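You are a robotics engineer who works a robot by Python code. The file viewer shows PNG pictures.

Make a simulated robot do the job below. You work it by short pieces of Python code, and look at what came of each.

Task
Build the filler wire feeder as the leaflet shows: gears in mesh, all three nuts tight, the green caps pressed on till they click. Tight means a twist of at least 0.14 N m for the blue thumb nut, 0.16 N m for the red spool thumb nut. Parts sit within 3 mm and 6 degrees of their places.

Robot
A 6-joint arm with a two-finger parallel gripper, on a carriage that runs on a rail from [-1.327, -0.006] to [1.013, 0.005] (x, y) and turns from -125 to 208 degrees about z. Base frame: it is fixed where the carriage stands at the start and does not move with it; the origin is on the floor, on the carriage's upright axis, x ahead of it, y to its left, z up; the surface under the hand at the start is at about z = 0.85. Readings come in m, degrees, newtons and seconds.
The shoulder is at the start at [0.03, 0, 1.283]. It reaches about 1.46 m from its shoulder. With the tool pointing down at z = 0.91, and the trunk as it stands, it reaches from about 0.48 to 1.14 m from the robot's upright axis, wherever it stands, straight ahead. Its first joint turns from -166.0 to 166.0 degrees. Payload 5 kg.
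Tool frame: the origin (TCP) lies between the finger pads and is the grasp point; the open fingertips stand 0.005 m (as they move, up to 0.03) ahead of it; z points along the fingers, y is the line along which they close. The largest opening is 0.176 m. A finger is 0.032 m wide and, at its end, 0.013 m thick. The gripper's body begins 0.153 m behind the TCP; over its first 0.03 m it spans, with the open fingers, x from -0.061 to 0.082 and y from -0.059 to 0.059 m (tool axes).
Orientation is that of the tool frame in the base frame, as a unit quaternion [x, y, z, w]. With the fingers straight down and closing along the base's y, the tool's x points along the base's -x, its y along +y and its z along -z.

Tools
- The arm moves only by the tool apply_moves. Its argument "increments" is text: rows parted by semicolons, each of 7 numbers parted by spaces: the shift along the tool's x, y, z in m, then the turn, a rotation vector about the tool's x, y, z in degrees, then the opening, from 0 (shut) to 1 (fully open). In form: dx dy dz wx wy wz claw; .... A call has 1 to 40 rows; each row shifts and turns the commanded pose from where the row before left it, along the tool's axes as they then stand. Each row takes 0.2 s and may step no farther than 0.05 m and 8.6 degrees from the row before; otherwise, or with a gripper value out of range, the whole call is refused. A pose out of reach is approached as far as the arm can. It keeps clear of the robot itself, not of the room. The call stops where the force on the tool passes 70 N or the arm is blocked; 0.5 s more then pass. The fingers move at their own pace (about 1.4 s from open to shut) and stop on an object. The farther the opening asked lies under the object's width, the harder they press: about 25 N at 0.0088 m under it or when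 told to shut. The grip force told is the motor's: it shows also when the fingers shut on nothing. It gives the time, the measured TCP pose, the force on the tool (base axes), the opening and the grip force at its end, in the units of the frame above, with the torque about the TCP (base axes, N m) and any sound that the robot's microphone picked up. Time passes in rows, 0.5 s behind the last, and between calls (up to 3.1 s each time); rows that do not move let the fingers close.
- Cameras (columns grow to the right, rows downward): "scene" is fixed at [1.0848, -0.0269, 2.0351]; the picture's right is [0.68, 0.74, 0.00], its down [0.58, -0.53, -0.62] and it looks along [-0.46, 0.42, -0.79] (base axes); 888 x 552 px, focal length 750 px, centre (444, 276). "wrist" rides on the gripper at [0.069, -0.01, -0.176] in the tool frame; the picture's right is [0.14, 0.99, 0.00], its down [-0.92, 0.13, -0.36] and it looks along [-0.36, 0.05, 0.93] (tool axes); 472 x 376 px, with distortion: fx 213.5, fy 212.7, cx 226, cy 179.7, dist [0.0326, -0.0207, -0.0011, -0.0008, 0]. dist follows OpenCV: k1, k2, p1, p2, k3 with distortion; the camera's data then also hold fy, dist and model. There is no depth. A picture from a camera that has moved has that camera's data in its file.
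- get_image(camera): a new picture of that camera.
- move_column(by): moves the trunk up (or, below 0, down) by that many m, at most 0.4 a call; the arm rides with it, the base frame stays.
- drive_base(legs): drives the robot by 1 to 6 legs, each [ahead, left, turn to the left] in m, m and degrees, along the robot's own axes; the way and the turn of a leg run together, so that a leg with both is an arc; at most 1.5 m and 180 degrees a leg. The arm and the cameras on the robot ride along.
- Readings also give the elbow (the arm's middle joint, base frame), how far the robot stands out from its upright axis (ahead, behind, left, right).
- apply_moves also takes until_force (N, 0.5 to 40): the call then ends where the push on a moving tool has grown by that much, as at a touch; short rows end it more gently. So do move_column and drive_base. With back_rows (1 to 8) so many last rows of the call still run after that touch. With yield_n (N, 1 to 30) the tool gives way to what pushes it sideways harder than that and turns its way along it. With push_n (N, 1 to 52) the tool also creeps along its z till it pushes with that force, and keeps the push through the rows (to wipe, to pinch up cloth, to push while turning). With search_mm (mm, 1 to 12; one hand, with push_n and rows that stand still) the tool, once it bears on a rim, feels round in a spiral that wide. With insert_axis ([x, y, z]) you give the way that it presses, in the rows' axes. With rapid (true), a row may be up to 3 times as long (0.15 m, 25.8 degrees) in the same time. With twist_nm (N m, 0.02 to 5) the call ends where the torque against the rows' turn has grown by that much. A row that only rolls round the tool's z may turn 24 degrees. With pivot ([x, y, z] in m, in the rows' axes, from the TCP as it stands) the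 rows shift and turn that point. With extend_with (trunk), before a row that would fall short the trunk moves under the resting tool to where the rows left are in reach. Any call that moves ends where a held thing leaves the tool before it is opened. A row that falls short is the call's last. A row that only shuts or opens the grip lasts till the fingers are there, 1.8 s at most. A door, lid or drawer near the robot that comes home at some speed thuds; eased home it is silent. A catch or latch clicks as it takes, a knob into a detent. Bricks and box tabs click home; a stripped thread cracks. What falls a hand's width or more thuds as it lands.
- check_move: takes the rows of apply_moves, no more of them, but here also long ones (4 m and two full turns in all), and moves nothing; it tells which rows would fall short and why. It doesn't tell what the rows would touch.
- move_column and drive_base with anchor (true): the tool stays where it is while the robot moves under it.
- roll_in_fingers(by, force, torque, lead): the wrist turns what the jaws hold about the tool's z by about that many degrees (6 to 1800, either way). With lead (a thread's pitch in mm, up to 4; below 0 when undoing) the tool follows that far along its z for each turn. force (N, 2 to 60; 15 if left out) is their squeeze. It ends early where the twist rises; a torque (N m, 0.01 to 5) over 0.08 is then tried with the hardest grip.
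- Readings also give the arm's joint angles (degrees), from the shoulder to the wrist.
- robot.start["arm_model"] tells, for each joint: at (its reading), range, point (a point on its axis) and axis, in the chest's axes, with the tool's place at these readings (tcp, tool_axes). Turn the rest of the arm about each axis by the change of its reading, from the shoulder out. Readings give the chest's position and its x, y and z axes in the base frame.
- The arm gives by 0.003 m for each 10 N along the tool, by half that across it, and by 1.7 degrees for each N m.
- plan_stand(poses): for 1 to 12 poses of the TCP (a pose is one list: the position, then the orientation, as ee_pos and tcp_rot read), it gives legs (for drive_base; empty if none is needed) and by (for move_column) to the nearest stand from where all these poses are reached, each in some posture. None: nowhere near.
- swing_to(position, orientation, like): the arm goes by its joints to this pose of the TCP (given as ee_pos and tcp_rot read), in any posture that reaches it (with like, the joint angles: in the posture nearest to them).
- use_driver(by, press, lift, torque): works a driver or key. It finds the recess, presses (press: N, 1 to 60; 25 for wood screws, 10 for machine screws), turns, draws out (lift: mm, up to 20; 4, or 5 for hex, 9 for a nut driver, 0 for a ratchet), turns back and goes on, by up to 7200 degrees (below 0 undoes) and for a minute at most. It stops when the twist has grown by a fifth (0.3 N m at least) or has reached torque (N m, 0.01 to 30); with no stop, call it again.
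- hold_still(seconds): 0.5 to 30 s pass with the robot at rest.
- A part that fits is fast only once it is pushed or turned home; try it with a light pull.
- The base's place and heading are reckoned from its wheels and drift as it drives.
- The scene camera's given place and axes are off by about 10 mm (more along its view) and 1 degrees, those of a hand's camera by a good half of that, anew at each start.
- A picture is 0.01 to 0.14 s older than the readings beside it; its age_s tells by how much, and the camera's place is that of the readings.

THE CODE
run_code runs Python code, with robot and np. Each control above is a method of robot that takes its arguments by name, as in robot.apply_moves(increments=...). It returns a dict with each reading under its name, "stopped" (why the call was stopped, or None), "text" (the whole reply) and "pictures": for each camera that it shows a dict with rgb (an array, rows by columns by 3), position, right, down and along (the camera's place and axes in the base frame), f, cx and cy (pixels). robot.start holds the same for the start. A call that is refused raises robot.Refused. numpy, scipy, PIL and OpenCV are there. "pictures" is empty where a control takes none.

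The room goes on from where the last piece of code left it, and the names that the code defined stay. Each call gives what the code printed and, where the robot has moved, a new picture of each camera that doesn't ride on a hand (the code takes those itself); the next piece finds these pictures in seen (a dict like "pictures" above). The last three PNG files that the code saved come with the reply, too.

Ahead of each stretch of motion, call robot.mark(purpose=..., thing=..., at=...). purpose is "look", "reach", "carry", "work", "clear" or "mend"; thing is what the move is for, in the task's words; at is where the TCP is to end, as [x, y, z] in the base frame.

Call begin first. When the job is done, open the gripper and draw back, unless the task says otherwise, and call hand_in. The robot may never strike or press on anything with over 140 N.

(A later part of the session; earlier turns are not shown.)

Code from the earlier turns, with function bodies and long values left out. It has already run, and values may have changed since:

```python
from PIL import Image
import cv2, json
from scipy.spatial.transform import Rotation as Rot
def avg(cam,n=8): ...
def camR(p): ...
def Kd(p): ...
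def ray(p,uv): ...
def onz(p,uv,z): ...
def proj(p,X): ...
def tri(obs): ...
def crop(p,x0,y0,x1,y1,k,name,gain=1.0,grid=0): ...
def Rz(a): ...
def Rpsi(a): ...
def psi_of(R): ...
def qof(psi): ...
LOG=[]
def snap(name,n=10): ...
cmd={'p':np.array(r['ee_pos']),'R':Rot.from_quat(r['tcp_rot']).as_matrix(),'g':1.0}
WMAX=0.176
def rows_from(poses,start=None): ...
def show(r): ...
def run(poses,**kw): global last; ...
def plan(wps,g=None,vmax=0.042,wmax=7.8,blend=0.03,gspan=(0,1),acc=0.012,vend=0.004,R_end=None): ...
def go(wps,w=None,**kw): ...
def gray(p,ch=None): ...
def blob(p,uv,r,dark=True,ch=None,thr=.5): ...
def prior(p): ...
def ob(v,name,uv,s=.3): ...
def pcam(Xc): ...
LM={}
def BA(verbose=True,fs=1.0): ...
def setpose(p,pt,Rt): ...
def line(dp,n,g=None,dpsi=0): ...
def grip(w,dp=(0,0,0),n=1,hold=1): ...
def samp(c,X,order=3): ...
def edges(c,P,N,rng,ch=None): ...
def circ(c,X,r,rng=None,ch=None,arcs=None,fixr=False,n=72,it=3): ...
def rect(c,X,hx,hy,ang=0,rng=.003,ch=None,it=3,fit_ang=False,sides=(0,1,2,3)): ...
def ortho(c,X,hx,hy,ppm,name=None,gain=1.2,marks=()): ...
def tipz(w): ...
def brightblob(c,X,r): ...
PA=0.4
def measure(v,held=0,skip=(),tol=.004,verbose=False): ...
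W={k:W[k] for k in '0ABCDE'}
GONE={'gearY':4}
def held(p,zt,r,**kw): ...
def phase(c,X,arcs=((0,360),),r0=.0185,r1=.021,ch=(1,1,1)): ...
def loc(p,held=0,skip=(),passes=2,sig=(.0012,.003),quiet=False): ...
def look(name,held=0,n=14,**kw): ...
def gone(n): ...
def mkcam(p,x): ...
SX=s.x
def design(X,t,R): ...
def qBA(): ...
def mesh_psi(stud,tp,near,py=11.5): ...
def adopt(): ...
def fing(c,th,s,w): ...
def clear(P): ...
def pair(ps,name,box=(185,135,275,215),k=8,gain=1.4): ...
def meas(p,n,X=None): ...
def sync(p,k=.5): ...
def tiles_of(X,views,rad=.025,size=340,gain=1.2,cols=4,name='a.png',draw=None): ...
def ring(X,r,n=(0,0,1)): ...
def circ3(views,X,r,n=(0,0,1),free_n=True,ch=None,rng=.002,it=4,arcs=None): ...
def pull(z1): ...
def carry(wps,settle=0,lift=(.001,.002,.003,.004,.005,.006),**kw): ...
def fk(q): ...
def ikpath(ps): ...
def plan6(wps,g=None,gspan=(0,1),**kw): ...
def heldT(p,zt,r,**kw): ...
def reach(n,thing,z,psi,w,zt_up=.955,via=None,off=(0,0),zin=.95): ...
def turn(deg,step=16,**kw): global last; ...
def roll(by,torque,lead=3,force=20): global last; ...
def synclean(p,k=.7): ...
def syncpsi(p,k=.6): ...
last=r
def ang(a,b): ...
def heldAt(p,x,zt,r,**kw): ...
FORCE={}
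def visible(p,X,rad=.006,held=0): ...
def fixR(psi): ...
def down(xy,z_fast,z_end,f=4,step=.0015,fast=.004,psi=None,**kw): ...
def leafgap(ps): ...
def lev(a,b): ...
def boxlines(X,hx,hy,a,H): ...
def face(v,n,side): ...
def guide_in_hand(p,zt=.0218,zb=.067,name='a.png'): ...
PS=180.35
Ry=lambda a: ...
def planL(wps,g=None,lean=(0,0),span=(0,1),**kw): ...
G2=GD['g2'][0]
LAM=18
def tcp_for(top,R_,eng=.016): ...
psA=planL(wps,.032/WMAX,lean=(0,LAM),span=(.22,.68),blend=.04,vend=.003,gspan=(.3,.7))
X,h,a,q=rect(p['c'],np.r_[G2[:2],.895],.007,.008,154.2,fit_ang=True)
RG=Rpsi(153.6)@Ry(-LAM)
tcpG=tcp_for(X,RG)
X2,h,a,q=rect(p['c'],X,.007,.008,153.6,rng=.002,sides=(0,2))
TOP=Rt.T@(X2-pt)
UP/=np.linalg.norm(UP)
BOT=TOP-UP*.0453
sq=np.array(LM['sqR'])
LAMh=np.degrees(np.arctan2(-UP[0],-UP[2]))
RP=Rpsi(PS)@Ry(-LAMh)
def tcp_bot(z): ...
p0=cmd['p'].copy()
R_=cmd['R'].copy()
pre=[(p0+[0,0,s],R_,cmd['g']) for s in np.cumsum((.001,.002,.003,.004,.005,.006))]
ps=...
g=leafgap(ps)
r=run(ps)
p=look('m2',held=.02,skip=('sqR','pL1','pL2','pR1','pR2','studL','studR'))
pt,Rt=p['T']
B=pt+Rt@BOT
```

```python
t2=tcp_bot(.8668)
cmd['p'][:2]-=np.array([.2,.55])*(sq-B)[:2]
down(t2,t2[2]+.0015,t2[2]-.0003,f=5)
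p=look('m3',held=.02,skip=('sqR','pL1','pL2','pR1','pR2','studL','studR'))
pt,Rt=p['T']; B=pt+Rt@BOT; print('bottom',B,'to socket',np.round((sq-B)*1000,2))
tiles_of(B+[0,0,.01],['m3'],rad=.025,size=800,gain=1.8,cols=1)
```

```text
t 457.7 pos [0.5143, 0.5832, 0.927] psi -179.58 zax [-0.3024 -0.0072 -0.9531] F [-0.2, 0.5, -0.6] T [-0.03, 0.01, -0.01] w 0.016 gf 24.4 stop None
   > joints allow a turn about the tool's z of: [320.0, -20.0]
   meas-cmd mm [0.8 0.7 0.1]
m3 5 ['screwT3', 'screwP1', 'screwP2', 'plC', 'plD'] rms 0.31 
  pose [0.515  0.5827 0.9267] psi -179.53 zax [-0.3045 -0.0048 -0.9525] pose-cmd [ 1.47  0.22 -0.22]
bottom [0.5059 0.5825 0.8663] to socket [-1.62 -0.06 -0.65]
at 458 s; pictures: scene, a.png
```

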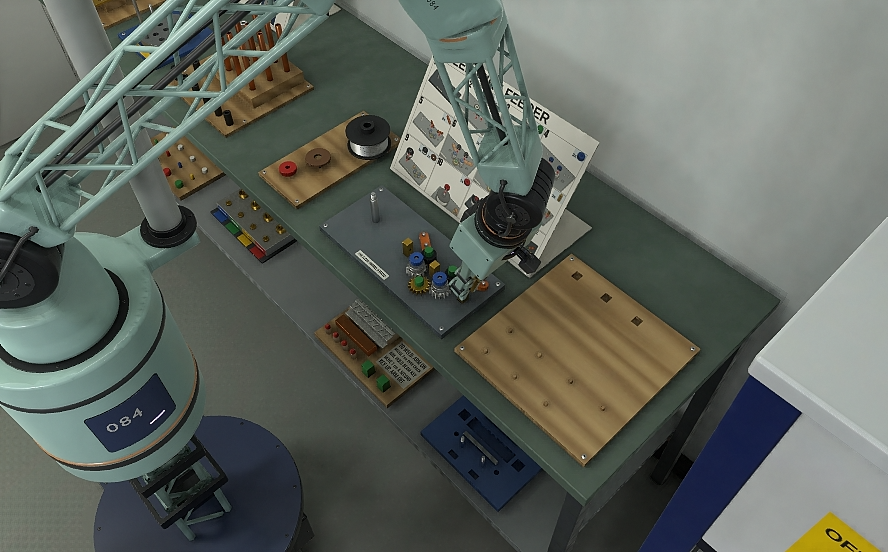

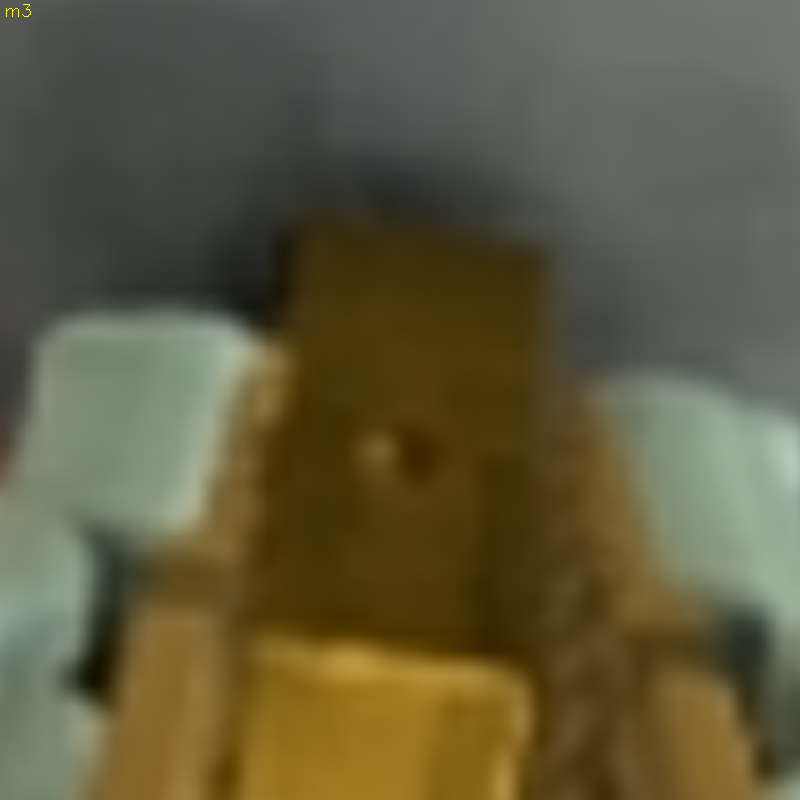

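```python
cmd['p'][:2]-=np.array([.58,.5])*(sq-B)[:2]
z0=cmd['p'][2]; zs=np.r_[z0,z0-.0004,z0-.0012,np.arange(z0-.0024,t2[2]-.0145,-.0013)]
r=run([(np.r_[t2[:2],z],cmd['R'],cmd['g']) for z in zs],until_force=6)
if r['stopped']: cmd['p'][2]=r['ee_pos'][2]
p=look('m4',held=.02,skip=('sqR','pL1','pL2','pR1','pR2','studL','studR'))
pt,Rt=p['T']; B=pt+Rt@BOT; print('bottom',B,'to socket',np.round((sq-B)*1000,2))
tiles_of(B+[0,0,.02],['m4'],rad=.035,size=800,gain=1.6,cols=1,draw=boxlines(pt+Rt@TOP,.007,.008,psi_of(Rt),.0453)+boxlines(np.r_[sq[:2],.8657],.0073,.0083,PA,0)[:1])
```

```text
t 460.9 pos [0.5111, 0.5827, 0.9155] psi -179.54 zax [-0.31   -0.0032 -0.9507] F [-1.0, 0.6, 0.3] T [0.03, 0.02, -0.04] w 0.016 gf 24.6 stop stopped in row 13: the force on the tool changed by as much as was asked; the commanded pose now lies on the row's line, as far along as the tool got
   > joints allow a turn about the tool's z of: [320.0, -20.0]
   > stopped in row 13: the force on the tool changed by as much as was asked; the commanded pose now lies on the row's line, as far along as the tool got
   meas-cmd mm [-2.4  0.2  2.7]
m4 5 ['screwT3', 'screwP1', 'screwP2', 'plC', 'plD'] rms 0.44 
  pose [0.5131 0.5827 0.9156] psi -179.58 zax [-0.3089 -0.0034 -0.9511] pose-cmd [-0.4   0.28  0.05]
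bottom [0.5038 0.5826 0.8551] to socket [ 0.52 -0.2  10.48]
at 461 s; pictures: scene, a.png
```

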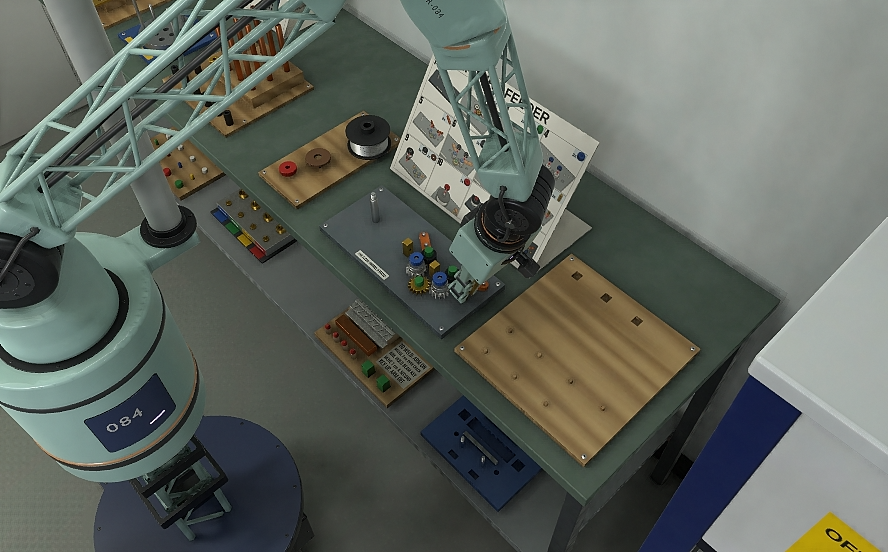

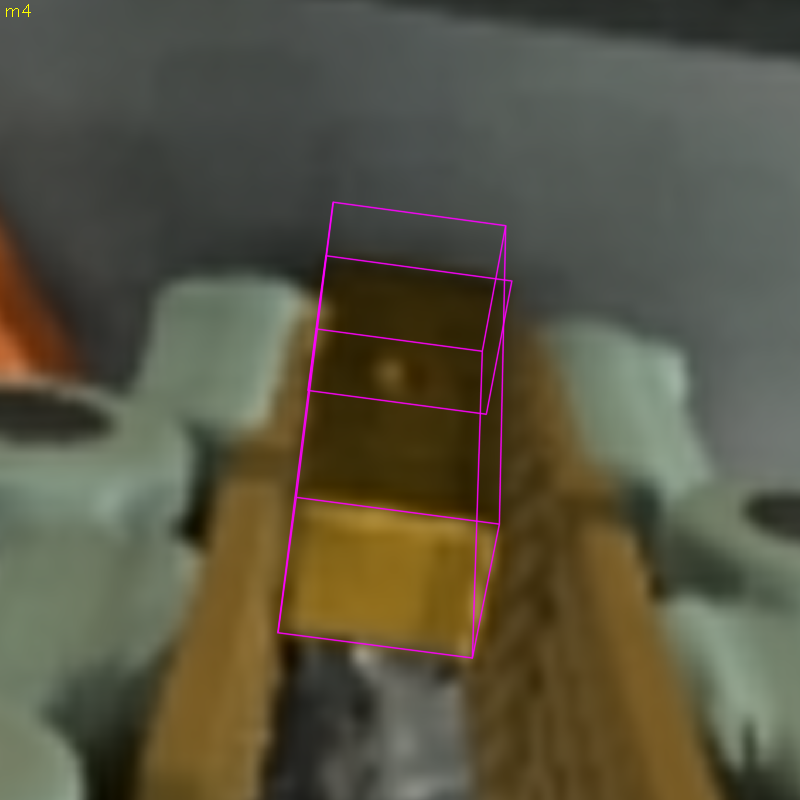

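```python
GONE['sqR']=list(W).index('m2')
S_=mkcam(avg('scene',12),SX)
crop(S_,250,100,410,230,8,'a.png',1.2,grid=10)
crop(W['l7'],130,300,270,376,9,'b.png',1.2,grid=10)
crop(W['m3'],130,260,260,345,9,'c.png',1.2,grid=10)
```

```text
at 461 s; pictures: a.png, b.png, c.png
```

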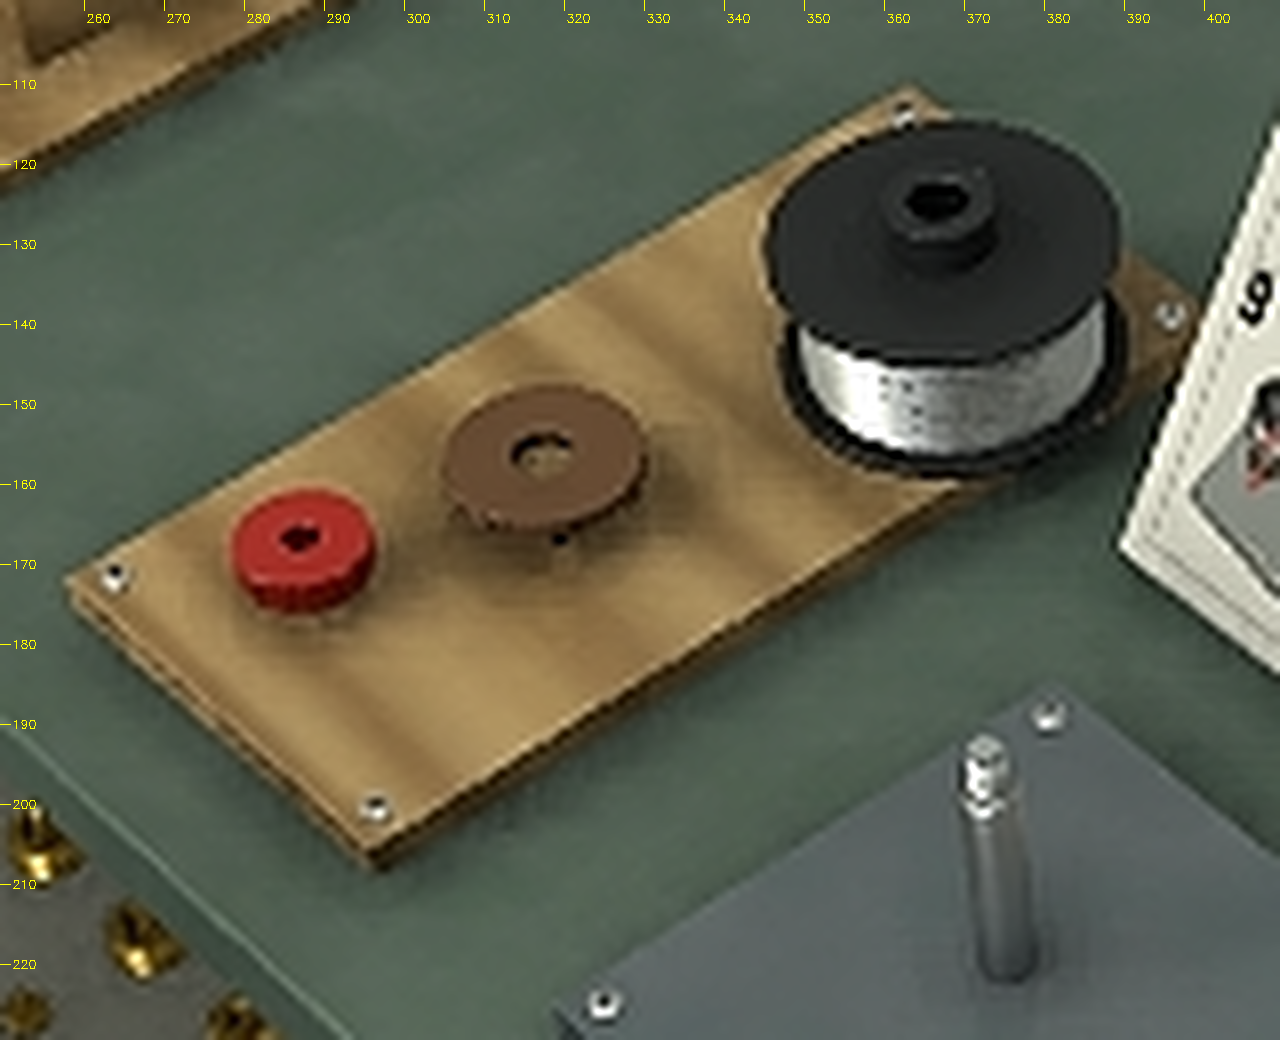

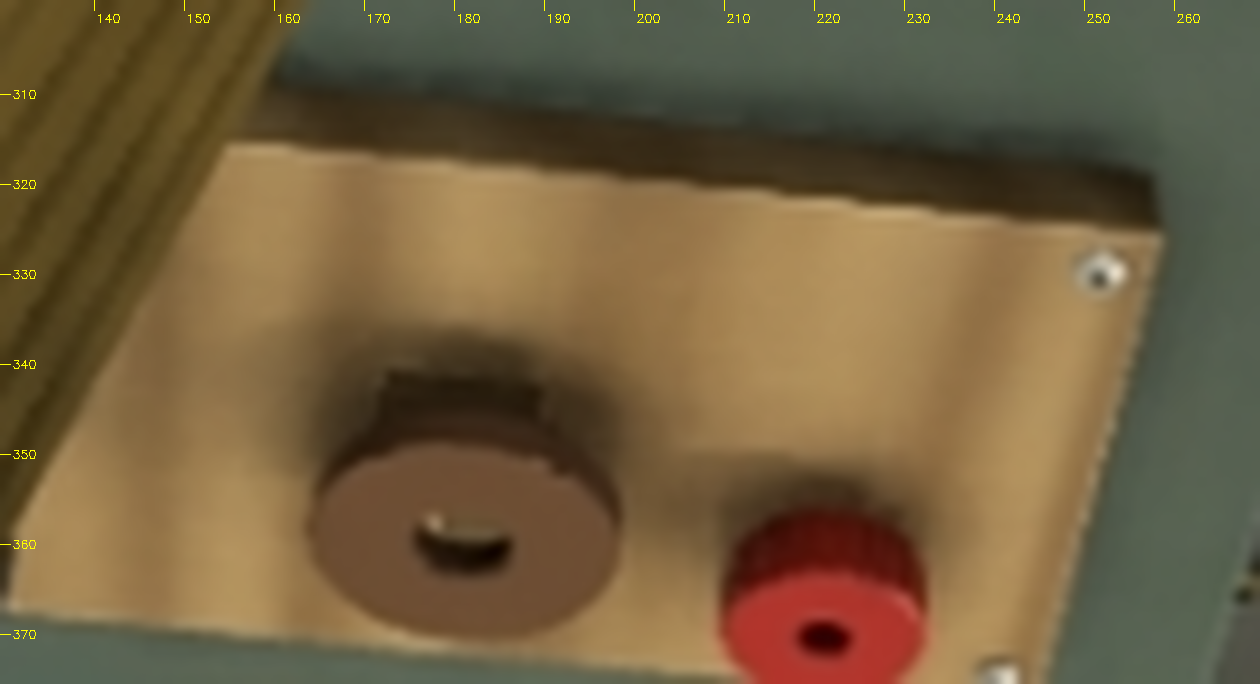

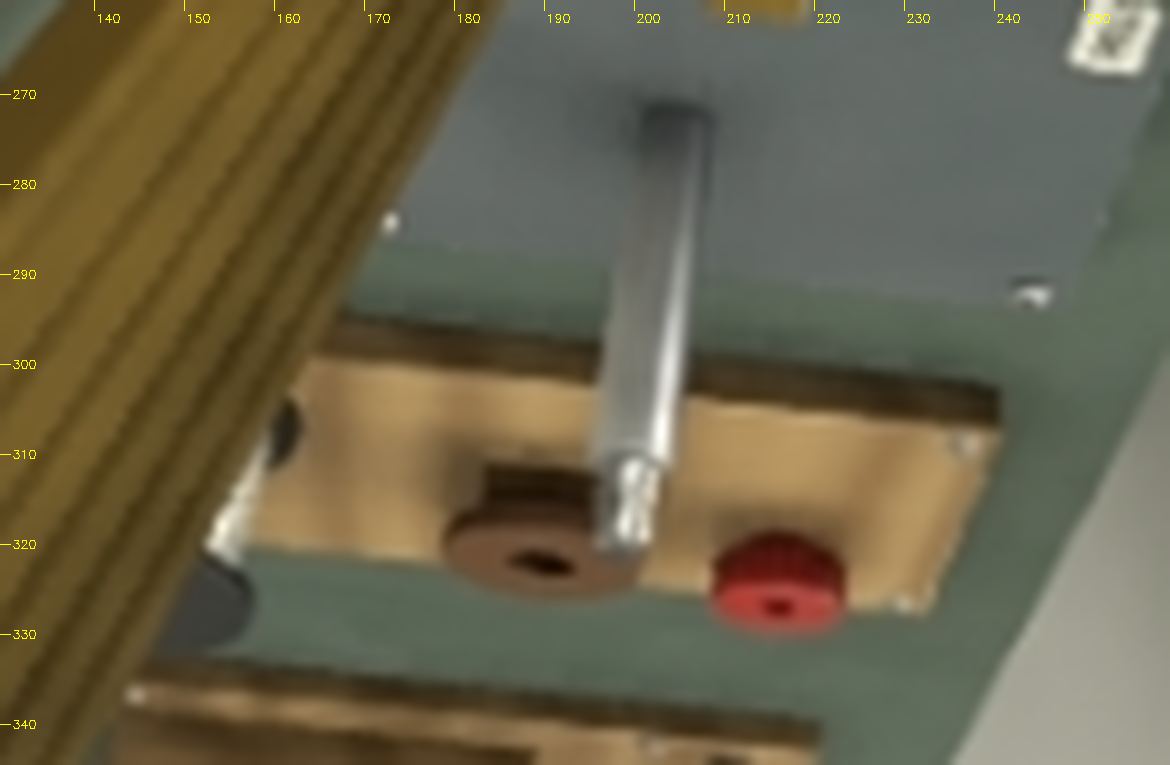

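```python
c7,c3=W['l7']['c'],W['m3']['c']
for n,obs in dict(washer=[(S_,(317.0,156.3)),(c7,(180.6,359.3)),(c3,(189.8,321.8))],red=[(S_,(286.9,166.7)),(c7,(221,370.3)),(c3,(216,326.9))],scrA=[(S_,(296.2,200.3)),(c7,(251.6,329.6)),(c3,(236.5,308.6))]).items():
    X,e=tri([(c,np.array(u,float)) for c,u in obs]); print(n,X,e); LM[n]=X
for n,u in dict(scrA=(296.2,200.3),scrB=(263.8,171.2),scrC=(362.5,113.4),scrD=(395.8,138.7)).items(): print(n,onz(S_,np.array(u),.8622))
vs=[]
for v,q in W.items():
    if 'c' not in q: continue
    c=q['c']; X=np.array([0.03,0.7,.9]); d=(X-c['position'])@camR(c)
    if d[2]>0.02 and abs(d[0]/d[2])<1.15 and abs(d[1]/d[2])<.9: vs.append(v)
print(vs)
tiles_of(np.array([0.03,0.68,.89]),vs[:24],rad=.11,size=260,cols=6)
```

```text
washer [0.0145 0.6111 0.8787] [array([ 0.4, -0.7]), array([ 0.6, -0. ]), array([ 0.3, -0.4])]
red [-0.0049  0.5437  0.878 ] [array([ 0.2, -0.7]), array([ 0.3, -0.3]), array([ 0.3, -0.3])]
scrA [0.0764 0.5053 0.8616] [array([-0. , -0.2]), array([ 0.2, -0.3]), array([-0.1,  0. ])]
scrA [0.0775 0.5047 0.8622]
scrB [-0.0416  0.5044  0.8622]
scrC [-0.0427  0.7836  0.8622]
scrD [0.0764 0.7841 0.8622]
['b6', 'l7', 'l8', 'l9', 'm0', 'm1', 'm2', 'm3', 'm4']
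at 461 s; pictures: a.png
```

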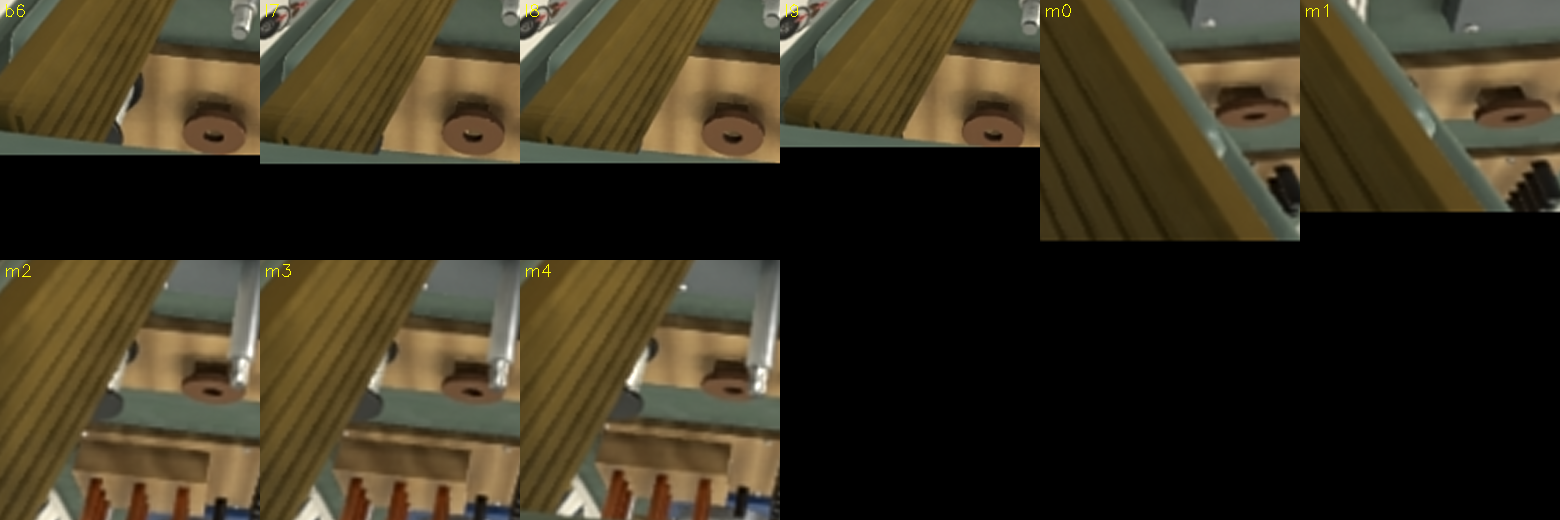

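```python
SC=S_
for n,r in (('washer',.027),('red',.018)):
    for z in (.876,.879,.882):
        X0=onz(S_,proj(S_,LM[n]),z)
        X,r_,nn,q=circ3(['scene','l7','l8','b6','m2','m3'],X0,r,free_n=False,rng=.003,arcs='far'); print(n,X,round(r_,4),round(q,3))
    LM[n]=X; globals()['r_'+n]=r_
Xw,Xr=LM['washer'],LM['red']
tiles_of(Xw,['scene','l7','b6','m3'],rad=.04,size=380,gain=1.5,draw=[ring(Xw,r_washer),ring(Xw-[0,0,.005],r_washer),ring(Xw,.008)])
tiles_of(Xr,['scene','l7','b6','m3'],rad=.04,size=380,gain=1.5,name='b.png',draw=[ring(Xr,r_red),ring(Xr-[0,0,.012],r_red),ring(Xr,.004)])
Sp=np.array(LM['spindle'])
tiles_of(Sp-[0,0,.04],['scene','l7','b6','m3','m0','f2'],rad=.05,size=500,cols=3,gain=1.2,name='c.png',draw=[ring(Sp,.005),ring(Sp-[0,0,.014],.0075),ring(np.r_[Sp[:2],.8657],.0075)])
```

```text
washer [0.0165 0.6114 0.8807] 0.0281 0.14
washer [0.0167 0.6114 0.8812] 0.0278 0.149
washer [0.0167 0.6114 0.8812] 0.0278 0.15
red [-0.002   0.5444  0.8795] 0.019 0.141
red [-0.0009  0.5446  0.8805] 0.0186 0.126
red [-0.0011  0.5446  0.8805] 0.0185 0.127
at 461 s; pictures: a.png, b.png, c.png
```

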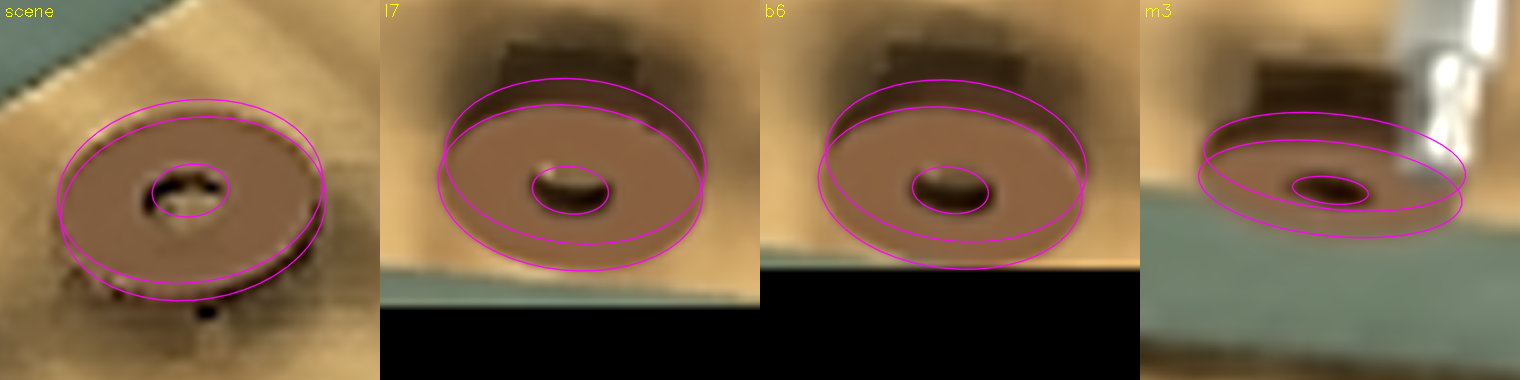

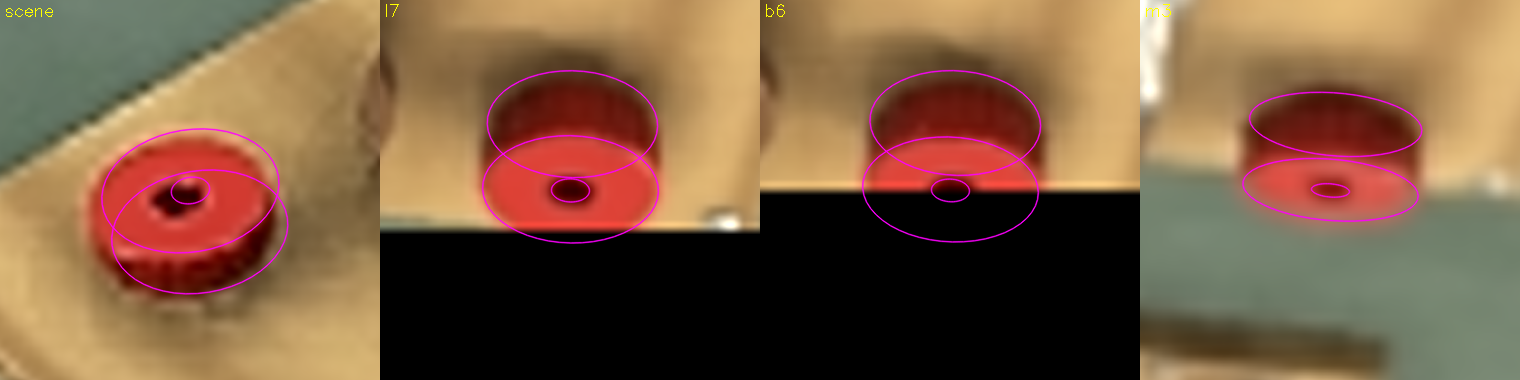

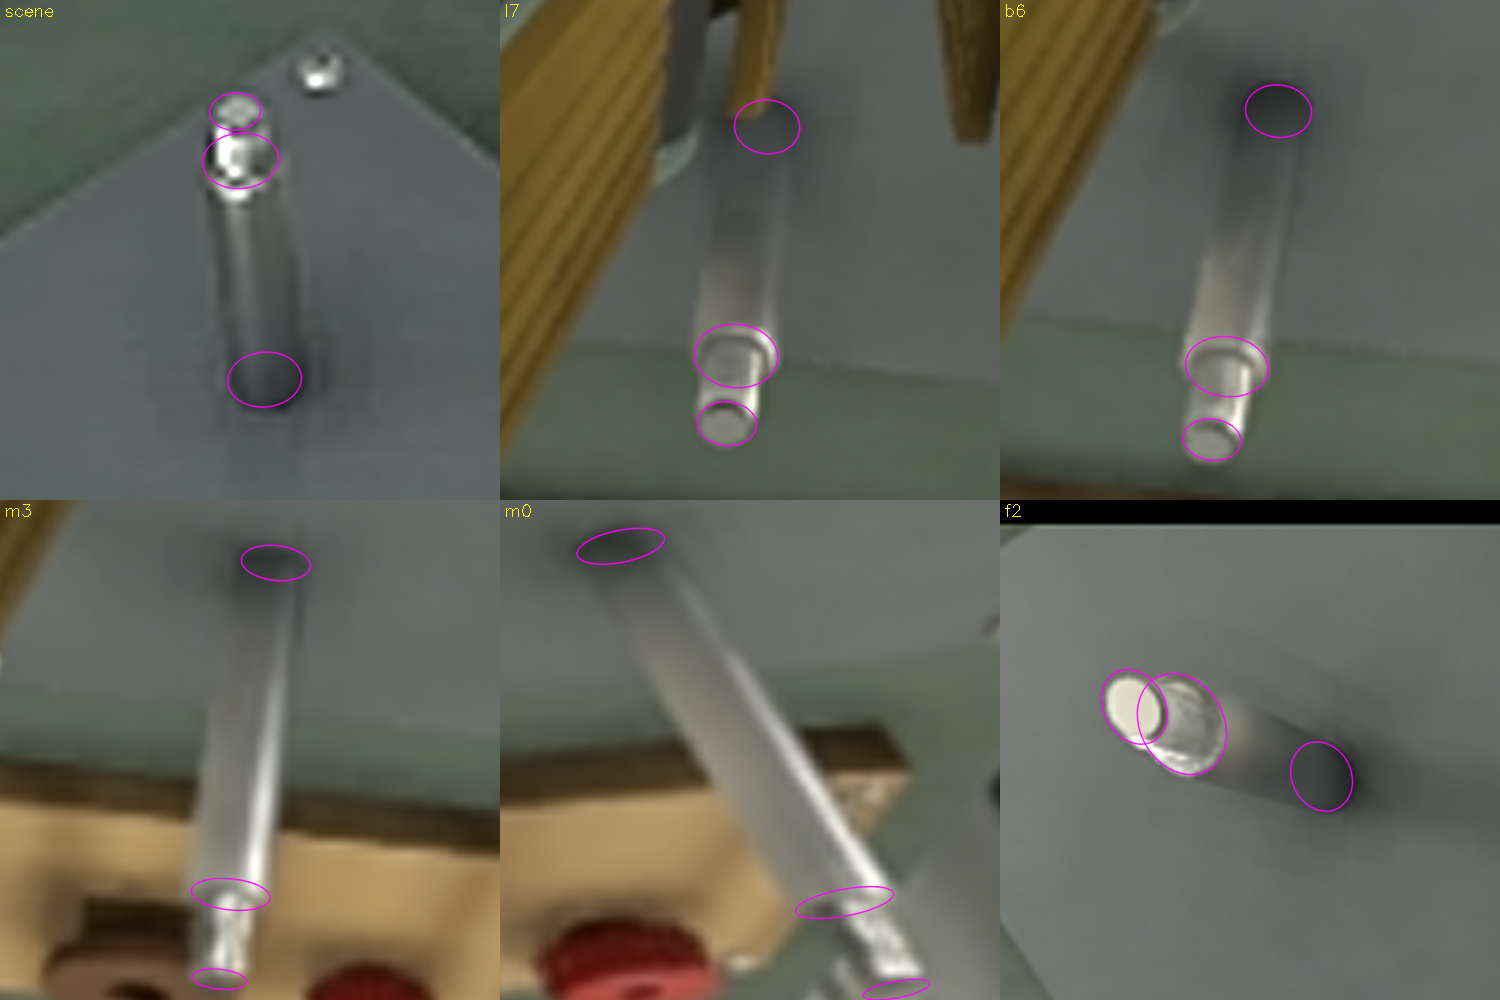

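```python
for z in (.8615,.865):
    Xb,rb,q=circ(S_,onz(S_,np.array((368.5,144.5)),z),.048,rng=.004,arcs=[(-150,50)]); print('bottom',Xb,rb,q)
for z in (.895,.90,.905,.91,.915):
    Xf,rf,q=circ(S_,onz(S_,np.array((367,130)),z),.048,rng=.004,arcs=[(20,230)]); print('flange',Xf,rf,q)
for z in (.91,.915,.92,.925,.93): print('hub',onz(S_,np.array((366.2,124.6)),z))
```

```text
bottom [0.0485 0.7277 0.8615] 0.04907326100594877 0.2424427134189423
bottom [0.0516 0.7255 0.865 ] 0.048925932273954593 0.24172313305590257
flange [0.0385 0.7352 0.895 ] 0.04982855075197976 0.19139010663936612
flange [0.0431 0.7319 0.9   ] 0.04960869927063593 0.18952294006231893
flange [0.0477 0.7286 0.905 ] 0.04936088921456485 0.17802177082197163
flange [0.0524 0.7253 0.91  ] 0.049140492917927346 0.17928254005169347
flange [0.057 0.722 0.915] 0.048922750944168994 0.18123934710665446
hub [0.0385 0.7333 0.91  ]
hub [0.0432 0.73   0.915 ]
hub [0.0479 0.7267 0.92  ]
hub [0.0526 0.7234 0.925 ]
hub [0.0573 0.72   0.93  ]
at 461 s; pictures: none, as the robot has not moved
```

```python
LM['washer']=np.array([0.0152,0.6112,0.879]); LM['red']=np.array([-0.004,0.544,0.878]); LM['hub']=np.array([0.0495,0.7262,0.921])
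for n,u in dict(scrA=(0.0775,0.5047),scrB=(-0.0416,0.5044),scrC=(-0.0427,0.7836),scrD=(0.0764,0.7841)).items(): LM[n]=np.r_[u,.8622]
Xw=LM['washer']; sync(p,.5)
g_save=cmd['g']; cmd['g']=.024/WMAX
wps=[(cmd['p']+[.008,0,.075],cmd['psi']),([.235,.596,1.002],128),([Xw[0],Xw[1],.985],90),([Xw[0],Xw[1],.925],90)]
psB=planL(wps,.072/WMAX,lean=(LAMh,0),span=(.08,.5),blend=.045,vend=.003,gspan=(.3,.8))
cmd['g']=g_save
print(len(psB),leafgap(psB)); Q=ikpath(psB); print(np.c_[np.round([q for q,R_,g in psB],3),np.round(Q,0)])
print(robot.check_move(increments=rows_from(psB))['text'])
```

```text
19 0.10425693994293136
[[   0.514    0.583    0.925  -57.      49.      -0.     115.      30.      30.    -152.   ]
 [   0.516    0.583    0.944  -57.      47.      -0.     115.      29.      31.    -150.   ]
 [   0.516    0.583    0.971  -58.      44.      -0.     116.      26.      31.    -146.   ]
 [   0.486    0.584    0.991  -61.      41.      -0.     119.      27.      27.    -138.   ]
 [   0.445    0.586    0.994  -65.      39.      -0.     123.      28.      22.    -128.   ]
 [   0.404    0.588    0.995  -70.      38.      -0.     126.      26.      17.    -114.   ]
 [   0.363    0.59     0.997  -75.      37.       0.     128.      19.      15.     -95.   ]
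 [   0.322    0.592    0.999  -81.      37.       0.     128.       9.      14.     -72.   ]
 [   0.281    0.594    1.     -85.      37.       0.     128.       2.      15.     -53.   ]
 [   0.24     0.596    1.001  -90.      37.       0.     128.       0.      15.     -39.   ]
 [   0.199    0.599    0.999  -94.      37.       0.     127.       0.      16.     -28.   ]
 [   0.158    0.601    0.996  -98.      38.       0.     126.       0.      16.     -17.   ]
 [   0.117    0.604    0.993 -101.      38.       0.     125.       0.      16.      -6.   ]
 [   0.076    0.607    0.99  -105.      39.       0.     124.       0.      17.       4.   ]
 [   0.036    0.61     0.984 -108.      40.       0.     122.       0.      18.      15.   ]
 [   0.016    0.611    0.962 -110.      42.       0.     121.       0.      17.      20.   ]
 [   0.015    0.611    0.94  -110.      44.       0.     121.       0.      15.      20.   ]
 [   0.015    0.611    0.928 -110.      45.       0.     121.       0.      14.      20.   ]
 [   0.015    0.611    0.925 -110.      46.       0.     121.       0.      13.      20.   ]]
would fall short: row 9, 10, 11, 12, 13, 14, 15 (row 9: the arm would meet the robot's body; short by 0.04 m and 7.0 degrees; another posture of the arm reaches the last pose; with extend_with the robot looks for a place from which the rows are in reach)
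at 461 s; pictures: scene
```

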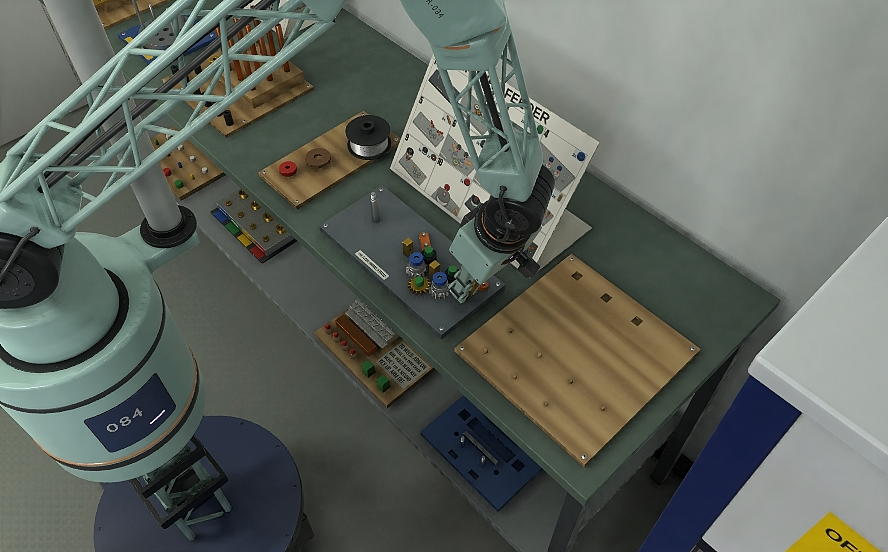

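```python
def chk(poses):
    return robot.check_move(increments=rows_from(poses))['text']
g=cmd['g']
for z in (.9,.93,.96,.98,1.0,1.03,1.06):
    ps=[(np.array([.40,.59,.96]),Rpsi(150),g),(np.array([.2357,.591,z]),Rpsi(90),g)]
    print(z,chk(ps))
print(robot.start['arm_model'])
```

```text
0.9 every row is in reach
0.93 every row is in reach
0.96 would fall short: row 2 (row 2: the arm would meet the robot's body; short by 0.031 m and 12.0 degrees; the last pose is in reach with the trunk moved by 0.05 m; with extend_with the robot looks for a place from which the rows are in reach)
0.98 would fall short: row 2 (row 2: the arm would meet the robot's body; short by 0.051 m and 18.0 degrees; the last pose is in reach with the trunk moved by 0.05 m; with extend_with the robot looks for a place from which the rows are in reach)
1.0 would fall short: row 2 (row 2: the arm would meet the robot's body; short by 0.069 m and 24.0 degrees; no clear posture reaches the last pose from here; it does with the tool turned by [-11.0, 11.0, 0.0] degrees about the base axes; with extend_with the robot looks for a place from which the rows are in reach)
1.03 would fall short: row 2 (row 2: the arm would meet the robot's body; short by 0.091 m and 31.0 degrees; no clear posture reaches the last pose from here; it does with the tool turned by [-30.0, 0.0, 0.0] degrees about the base axes; with extend_with the robot looks for a place from which the rows are in reach)
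1.06 would fall short: row 2 (row 2: the arm would meet the robot's body; short by 0.112 m and 35.0 degrees; no clear posture reaches the last pose from here; it does with the tool turned by [-30.0, 0.0, 0.0] degrees about the base axes; with extend_with the robot looks for a place from which the rows are in reach)
{'at': [-53.17, 29.22, 0.0, 102.34, 0.0, 48.44, 53.16], 'range': [[-164.0, 164.0], [-84.0, 118.0], [0.0, 0.0], [2.0, 147.0], [-164.0, 164.0], [-115.0, 115.0], [-172.0, 172.0]], 'point': [[0.03, 0.0, -0.178], [0.03, 0.0, 0.0], [0.087, 0.0762, 0.1701], [0.2437, 0.2853, 0.545], [0.3291, 0.3993, 0.4788], [0.4726, 0.5909, 0.2665], [0.4726, 0.5909, 0.1965]], 'axis': [[0.0, 0.0, -1.0], [-0.8004, 0.5995, 0.0], [0.0, 0.0, 0.0], [-0.8004, 0.5995, 0.0], [0.4486, 0.5989, -0.6635], [-0.8004, 0.5995, -0.0001], [0.0001, 0.0, -1.0]], 'slides': [False, False, False, False, False, False, False], 'tcp': [0.4726, 0.5909, -0.0665], 'tool_axes': [[-1.0, -0.0001, -0.0001], [-0.0001, 1.0, 0.0], [0.0001, 0.0, -1.0]]}
at 461 s; pictures: scene
```

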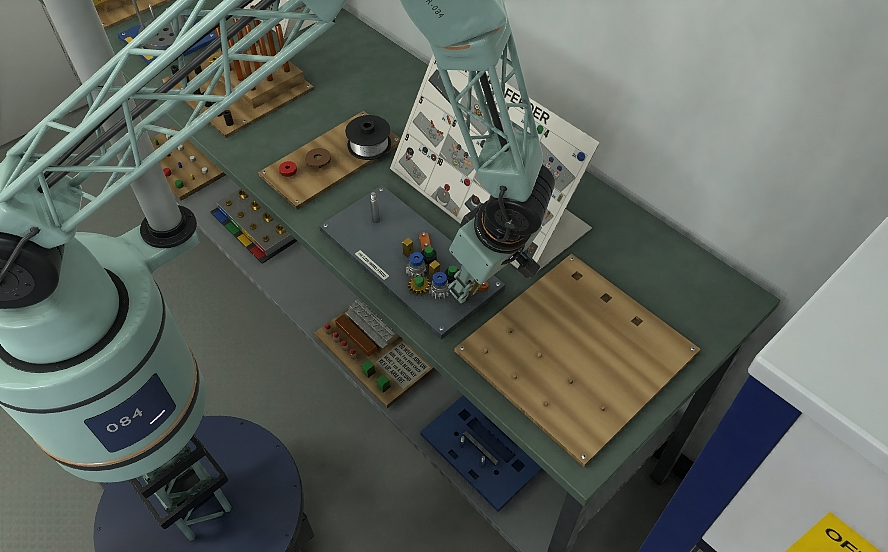

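```python
def pq(p,psi): return list(map(float,p))+list(map(float,Rot.from_matrix(Rpsi(psi)).as_quat()))
poses=[pq([.2357,.591,1.045],240),pq([.2357,.591,.895],240),pq([.015,.611,.905],255),pq([.015,.611,1.0],255),pq([.05,.726,.94],240),pq([.05,.726,1.04],240),pq([-.004,.544,.9],255),pq([-.004,.544,1.0],255),pq([.13,.59,1.04],245)]
r=robot.plan_stand(poses=poses); print(r['text'] if isinstance(r,dict) else r)
print([ (l['time_s'],l.get('robot x, y, heading'),l.get('chest position')) for l in LOG[:3]+LOG[-3:]])
for rr in (.6,.7):
  for z in (.93,.98,1.04):
    out=[]
    for az in (60,70,75,80,85,90,100,110,120):
        P=np.array([.2069+rr*np.cos(np.radians(az)),rr*np.sin(np.radians(az)),z])
        t=chk([(np.array([.45,.59,.96]),Rpsi(150),g),(P,Rpsi(150),g)]); out.append('ok' if t.startswith('every') else 'X')
    print(rr,z,out)
```

```text
legs: [[-0.0683, -0.0001, 0.0], [0.0, 0.0, 30.0]]
by: 0.0
[(4.5, [0.2047, 0.0004, -0.2], [0.2071, 0.0016, 1.2828]), (6.0, [0.2047, 0.0004, -0.2], [0.2072, 0.0017, 1.2828]), (7.3, [0.2047, 0.0004, -0.2], [0.2071, 0.0017, 1.2828]), (456.7, [0.2047, 0.0004, -0.2], [0.2068, 0.0007, 1.2832]), (457.7, [0.2047, 0.0004, -0.2], [0.2068, 0.001, 1.2832]), (460.9, [0.2047, 0.0004, -0.2], [0.2068, 0.0008, 1.2832])]
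0.6 0.93 ['ok', 'ok', 'ok', 'ok', 'ok', 'ok', 'X', 'X', 'X']
0.6 0.98 ['ok', 'ok', 'ok', 'ok', 'X', 'X', 'X', 'X', 'X']
0.6 1.04 ['ok', 'ok', 'X', 'X', 'X', 'X', 'X', 'X', 'X']
0.7 0.93 ['ok', 'ok', 'ok', 'ok', 'ok', 'ok', 'ok', 'X', 'X']
0.7 0.98 ['ok', 'ok', 'ok', 'ok', 'ok', 'X', 'X', 'X', 'X']
0.7 1.04 ['ok', 'ok', 'ok', 'ok', 'X', 'X', 'X', 'X', 'X']
at 461 s; pictures: scene
```

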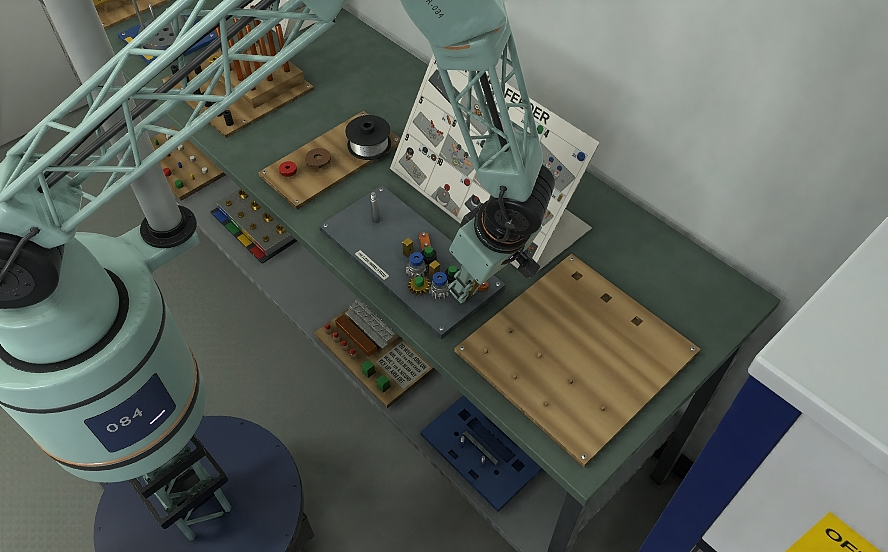

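```python
g_save=cmd['g']; cmd['g']=.024/WMAX
wps=[(cmd['p']+[.006,0,.07],172),([.465,.595,1.0],135)]
psB=planL(wps,.05/WMAX,lean=(LAMh,0),span=(.15,1),blend=.03,vend=.012,gspan=(.5,1),wmax=7.0)
cmd['g']=g_save
print(len(psB),leafgap(psB)); Q=ikpath(psB); print(np.c_[np.round([q for q,R_,g in psB],3),np.round(Q,0)])
t=chk(psB); print(t); assert t.startswith('every')
print('drive gap',leafgap([(psB[-1][0]-[s,0,0],psB[-1][1],psB[-1][2]) for s in np.arange(0,.42,.02)]))
steps=[np.degrees(Rot.from_matrix(a[1].T@b[1]).magnitude()) for a,b in zip([(0,cmd['R'])]+psB[:-1],psB)]; print(np.round(steps,1)); assert max(steps)<8.55
robot.mark(purpose='clear',thing='third brass guide',at=[.465,.595,1.0])
grip(0.024,hold=1)
r=run(psB); cmd['psi']=135; assert not r['stopped']
p=look('n0',skip=('pL1','pL2','pR1','pR2'))
crop(p,0,0,472,376,2,'a.png',1.2)
```

```text
10 0.10450455503112883
[[   0.514    0.583    0.925  -57.      48.      -0.     115.      31.      30.    -151.   ]
 [   0.516    0.583    0.944  -57.      47.       0.     116.      31.      30.    -148.   ]
 [   0.516    0.583    0.969  -57.      44.       0.     117.      30.      29.    -143.   ]
 [   0.51     0.585    0.983  -58.      42.       0.     119.      30.      26.    -136.   ]
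 [   0.501    0.587    0.99   -60.      40.       0.     121.      29.      23.    -126.   ]
 [   0.491    0.589    0.993  -62.      40.       0.     122.      25.      20.    -114.   ]
 [   0.481    0.591    0.996  -65.      39.       0.     123.      18.      18.     -99.   ]
 [   0.473    0.593    0.998  -67.      39.       0.     123.      11.      18.     -84.   ]
 [   0.468    0.594    0.999  -68.      39.       0.     123.       4.      18.     -73.   ]
 [   0.465    0.595    1.     -69.      39.       0.     122.       0.      19.     -66.   ]]
every row is in reach
drive gap 0.12075952873161377
[1.1 2.4 4.5 6.7 7.4 7.4 7.2 5.7 4.1 2.4]
t 461.5 pos [0.5129, 0.5829, 0.9165] psi -179.49 zax [-0.3044  0.0027 -0.9526] F [-0.4, 0.7, 0.5] T [-0.01, 0.0, -0.01] w 0.0243 gf 0.0 stop None
   > mean force: [-0.48, 0.1, -0.06]
   > joints allow a turn about the tool's z of: [320.0, -20.0]
   meas-cmd mm [-0.4  0.3  1. ]
t 464.0 pos [0.4654, 0.5945, 0.9994] psi 135.33 zax [ 0.006  0.004 -1.   ] F [0.2, -0.5, 0.1] T [0.04, 0.1, 0.01] w 0.0501 gf 0.0 stop None
   > joints allow a turn about the tool's z of: [240.0, -100.0]
   meas-cmd mm [ 0.4 -0.5 -0.6]
n0 12 ['sqT1', 'sqT2', 'screwT3', 'screwT4', 'screwP1', 'screwP2', 'trD', 'plC', 'plD', 'labA', 'labB', 'studR'] rms 0.34 
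  pose [0.4657 0.5945 0.9993] psi 135.39 zax [ 0.0056  0.0031 -1.    ] pose-cmd [ 0.73 -0.49 -0.71]
at 464 s; pictures: scene, a.png
```

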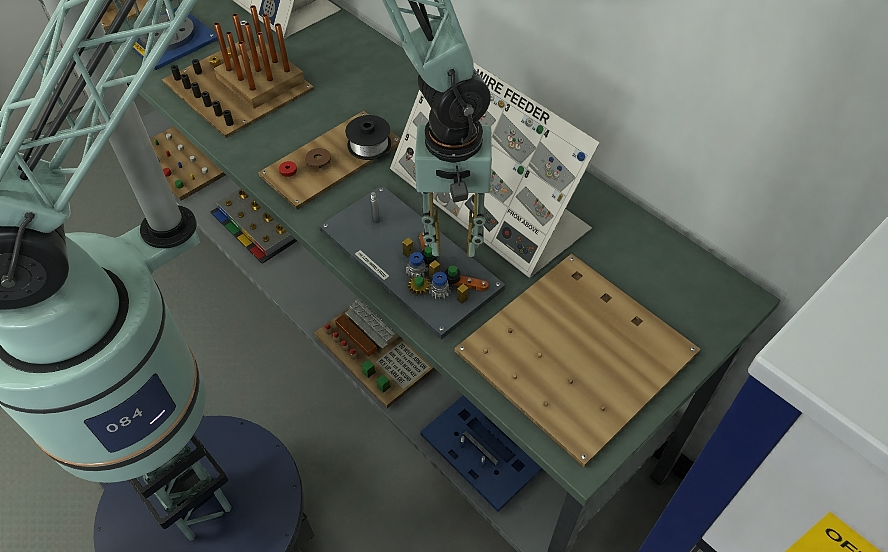

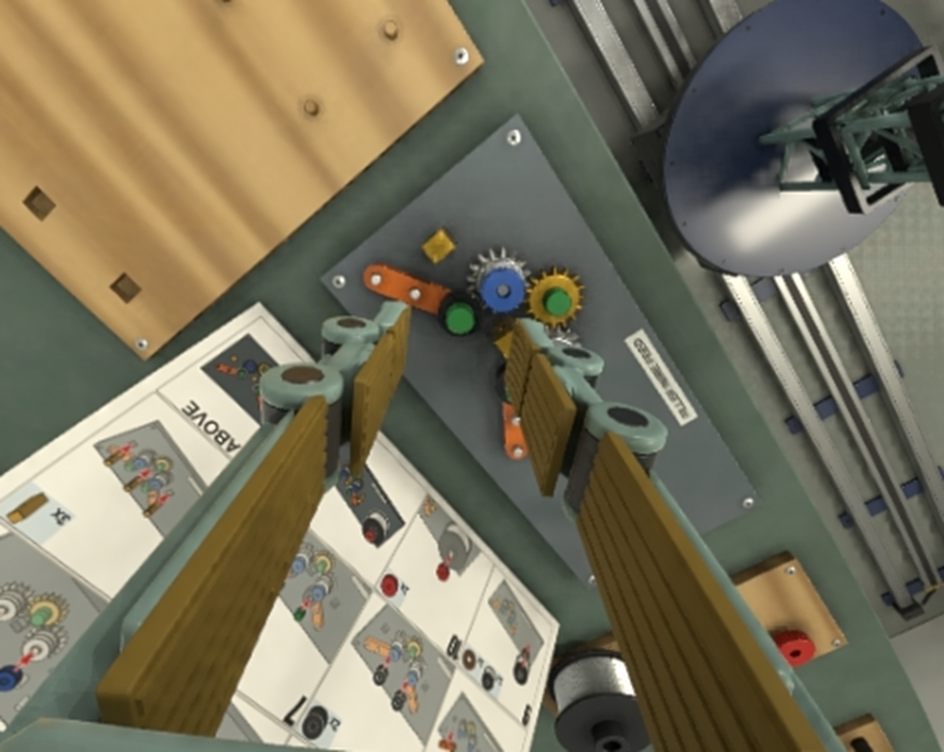

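```python
before=dict(last)
robot.mark(purpose='reach',thing='brown washer',at=[.075,.595,1.0])
r=robot.drive_base(legs=[[-.39,0,0]]); last=r; LOG.append({k:v for k,v in r.items() if k!='pictures'}); show(r); print(r['text'])
d=np.array(r['chest position'])-np.array(before['chest position']); print(d, np.array(r['ee_pos'])-np.array(before['ee_pos']))
cmd['p']=cmd['p']+np.r_[(np.array(r['ee_pos'])-np.array(before['ee_pos']))[:2],0]
p=snap('n1',14); setpose(p,*prior(p))
a=np.clip(p['rgb']*1.2,0,255).astype(np.uint8); a=cv2.resize(a,None,fx=3,fy=3,interpolation=cv2.INTER_CUBIC)
for n in LM:
    if n in GONE: continue
    if (np.array(LM[n])-p['c']['position'])@p['c']['along']<.05: continue
    u=proj(p['c'],LM[n])
    if 0<u[0]<472 and 0<u[1]<376 and np.linalg.norm(np.array(LM[n])[:2]-cmd['p'][:2])<.45:
        q=tuple(((u+.5)*3).astype(int)); cv2.circle(a,q,3,(255,0,255),1); cv2.putText(a,n,(q[0]+5,q[1]),0,.45,(255,255,0),1)
Image.fromarray(a).save('a.png')
```

```text
t 466.6 pos [0.0775, 0.5918, 0.9998] psi 135.08 zax [ 0.006  0.004 -1.   ] F [0.2, 0.1, -0.3] T [0.04, 0.01, 0.05] w 0.0501 gf 0.0 stop None
time_s: 466.6
ee_pos: [0.0775, 0.5918, 0.9998]
tcp_rot: [0.924, -0.382, 0.002, -0.003]
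force: [0.2, 0.1, -0.3]
wrist_torque: [0.04, 0.01, 0.05]
width: 0.0501
grasp_force: 0.0
joint angles: [-69.2, 38.6, 0.0, 122.6, -0.9, 18.6, -65.4]
elbow: [0.005, 0.4102, 1.7631]
trunk travel left (down, up): [-0.25, 0.1]
robot x, y, heading: [-0.178, -0.0019, -0.4]
stands out: [1.428, 1.375, 0.664, 0.247]
chest position: [-0.1832, -0.0025, 1.2839]
chest axes: [[1.0, -0.0045, -0.0001], [0.0045, 1.0, 0.0003], [0.0001, -0.0003, 1.0]]
[-0.3903 -0.003   0.0007] [-0.3879 -0.0027  0.0004]
at 467 s; pictures: scene, a.png
```

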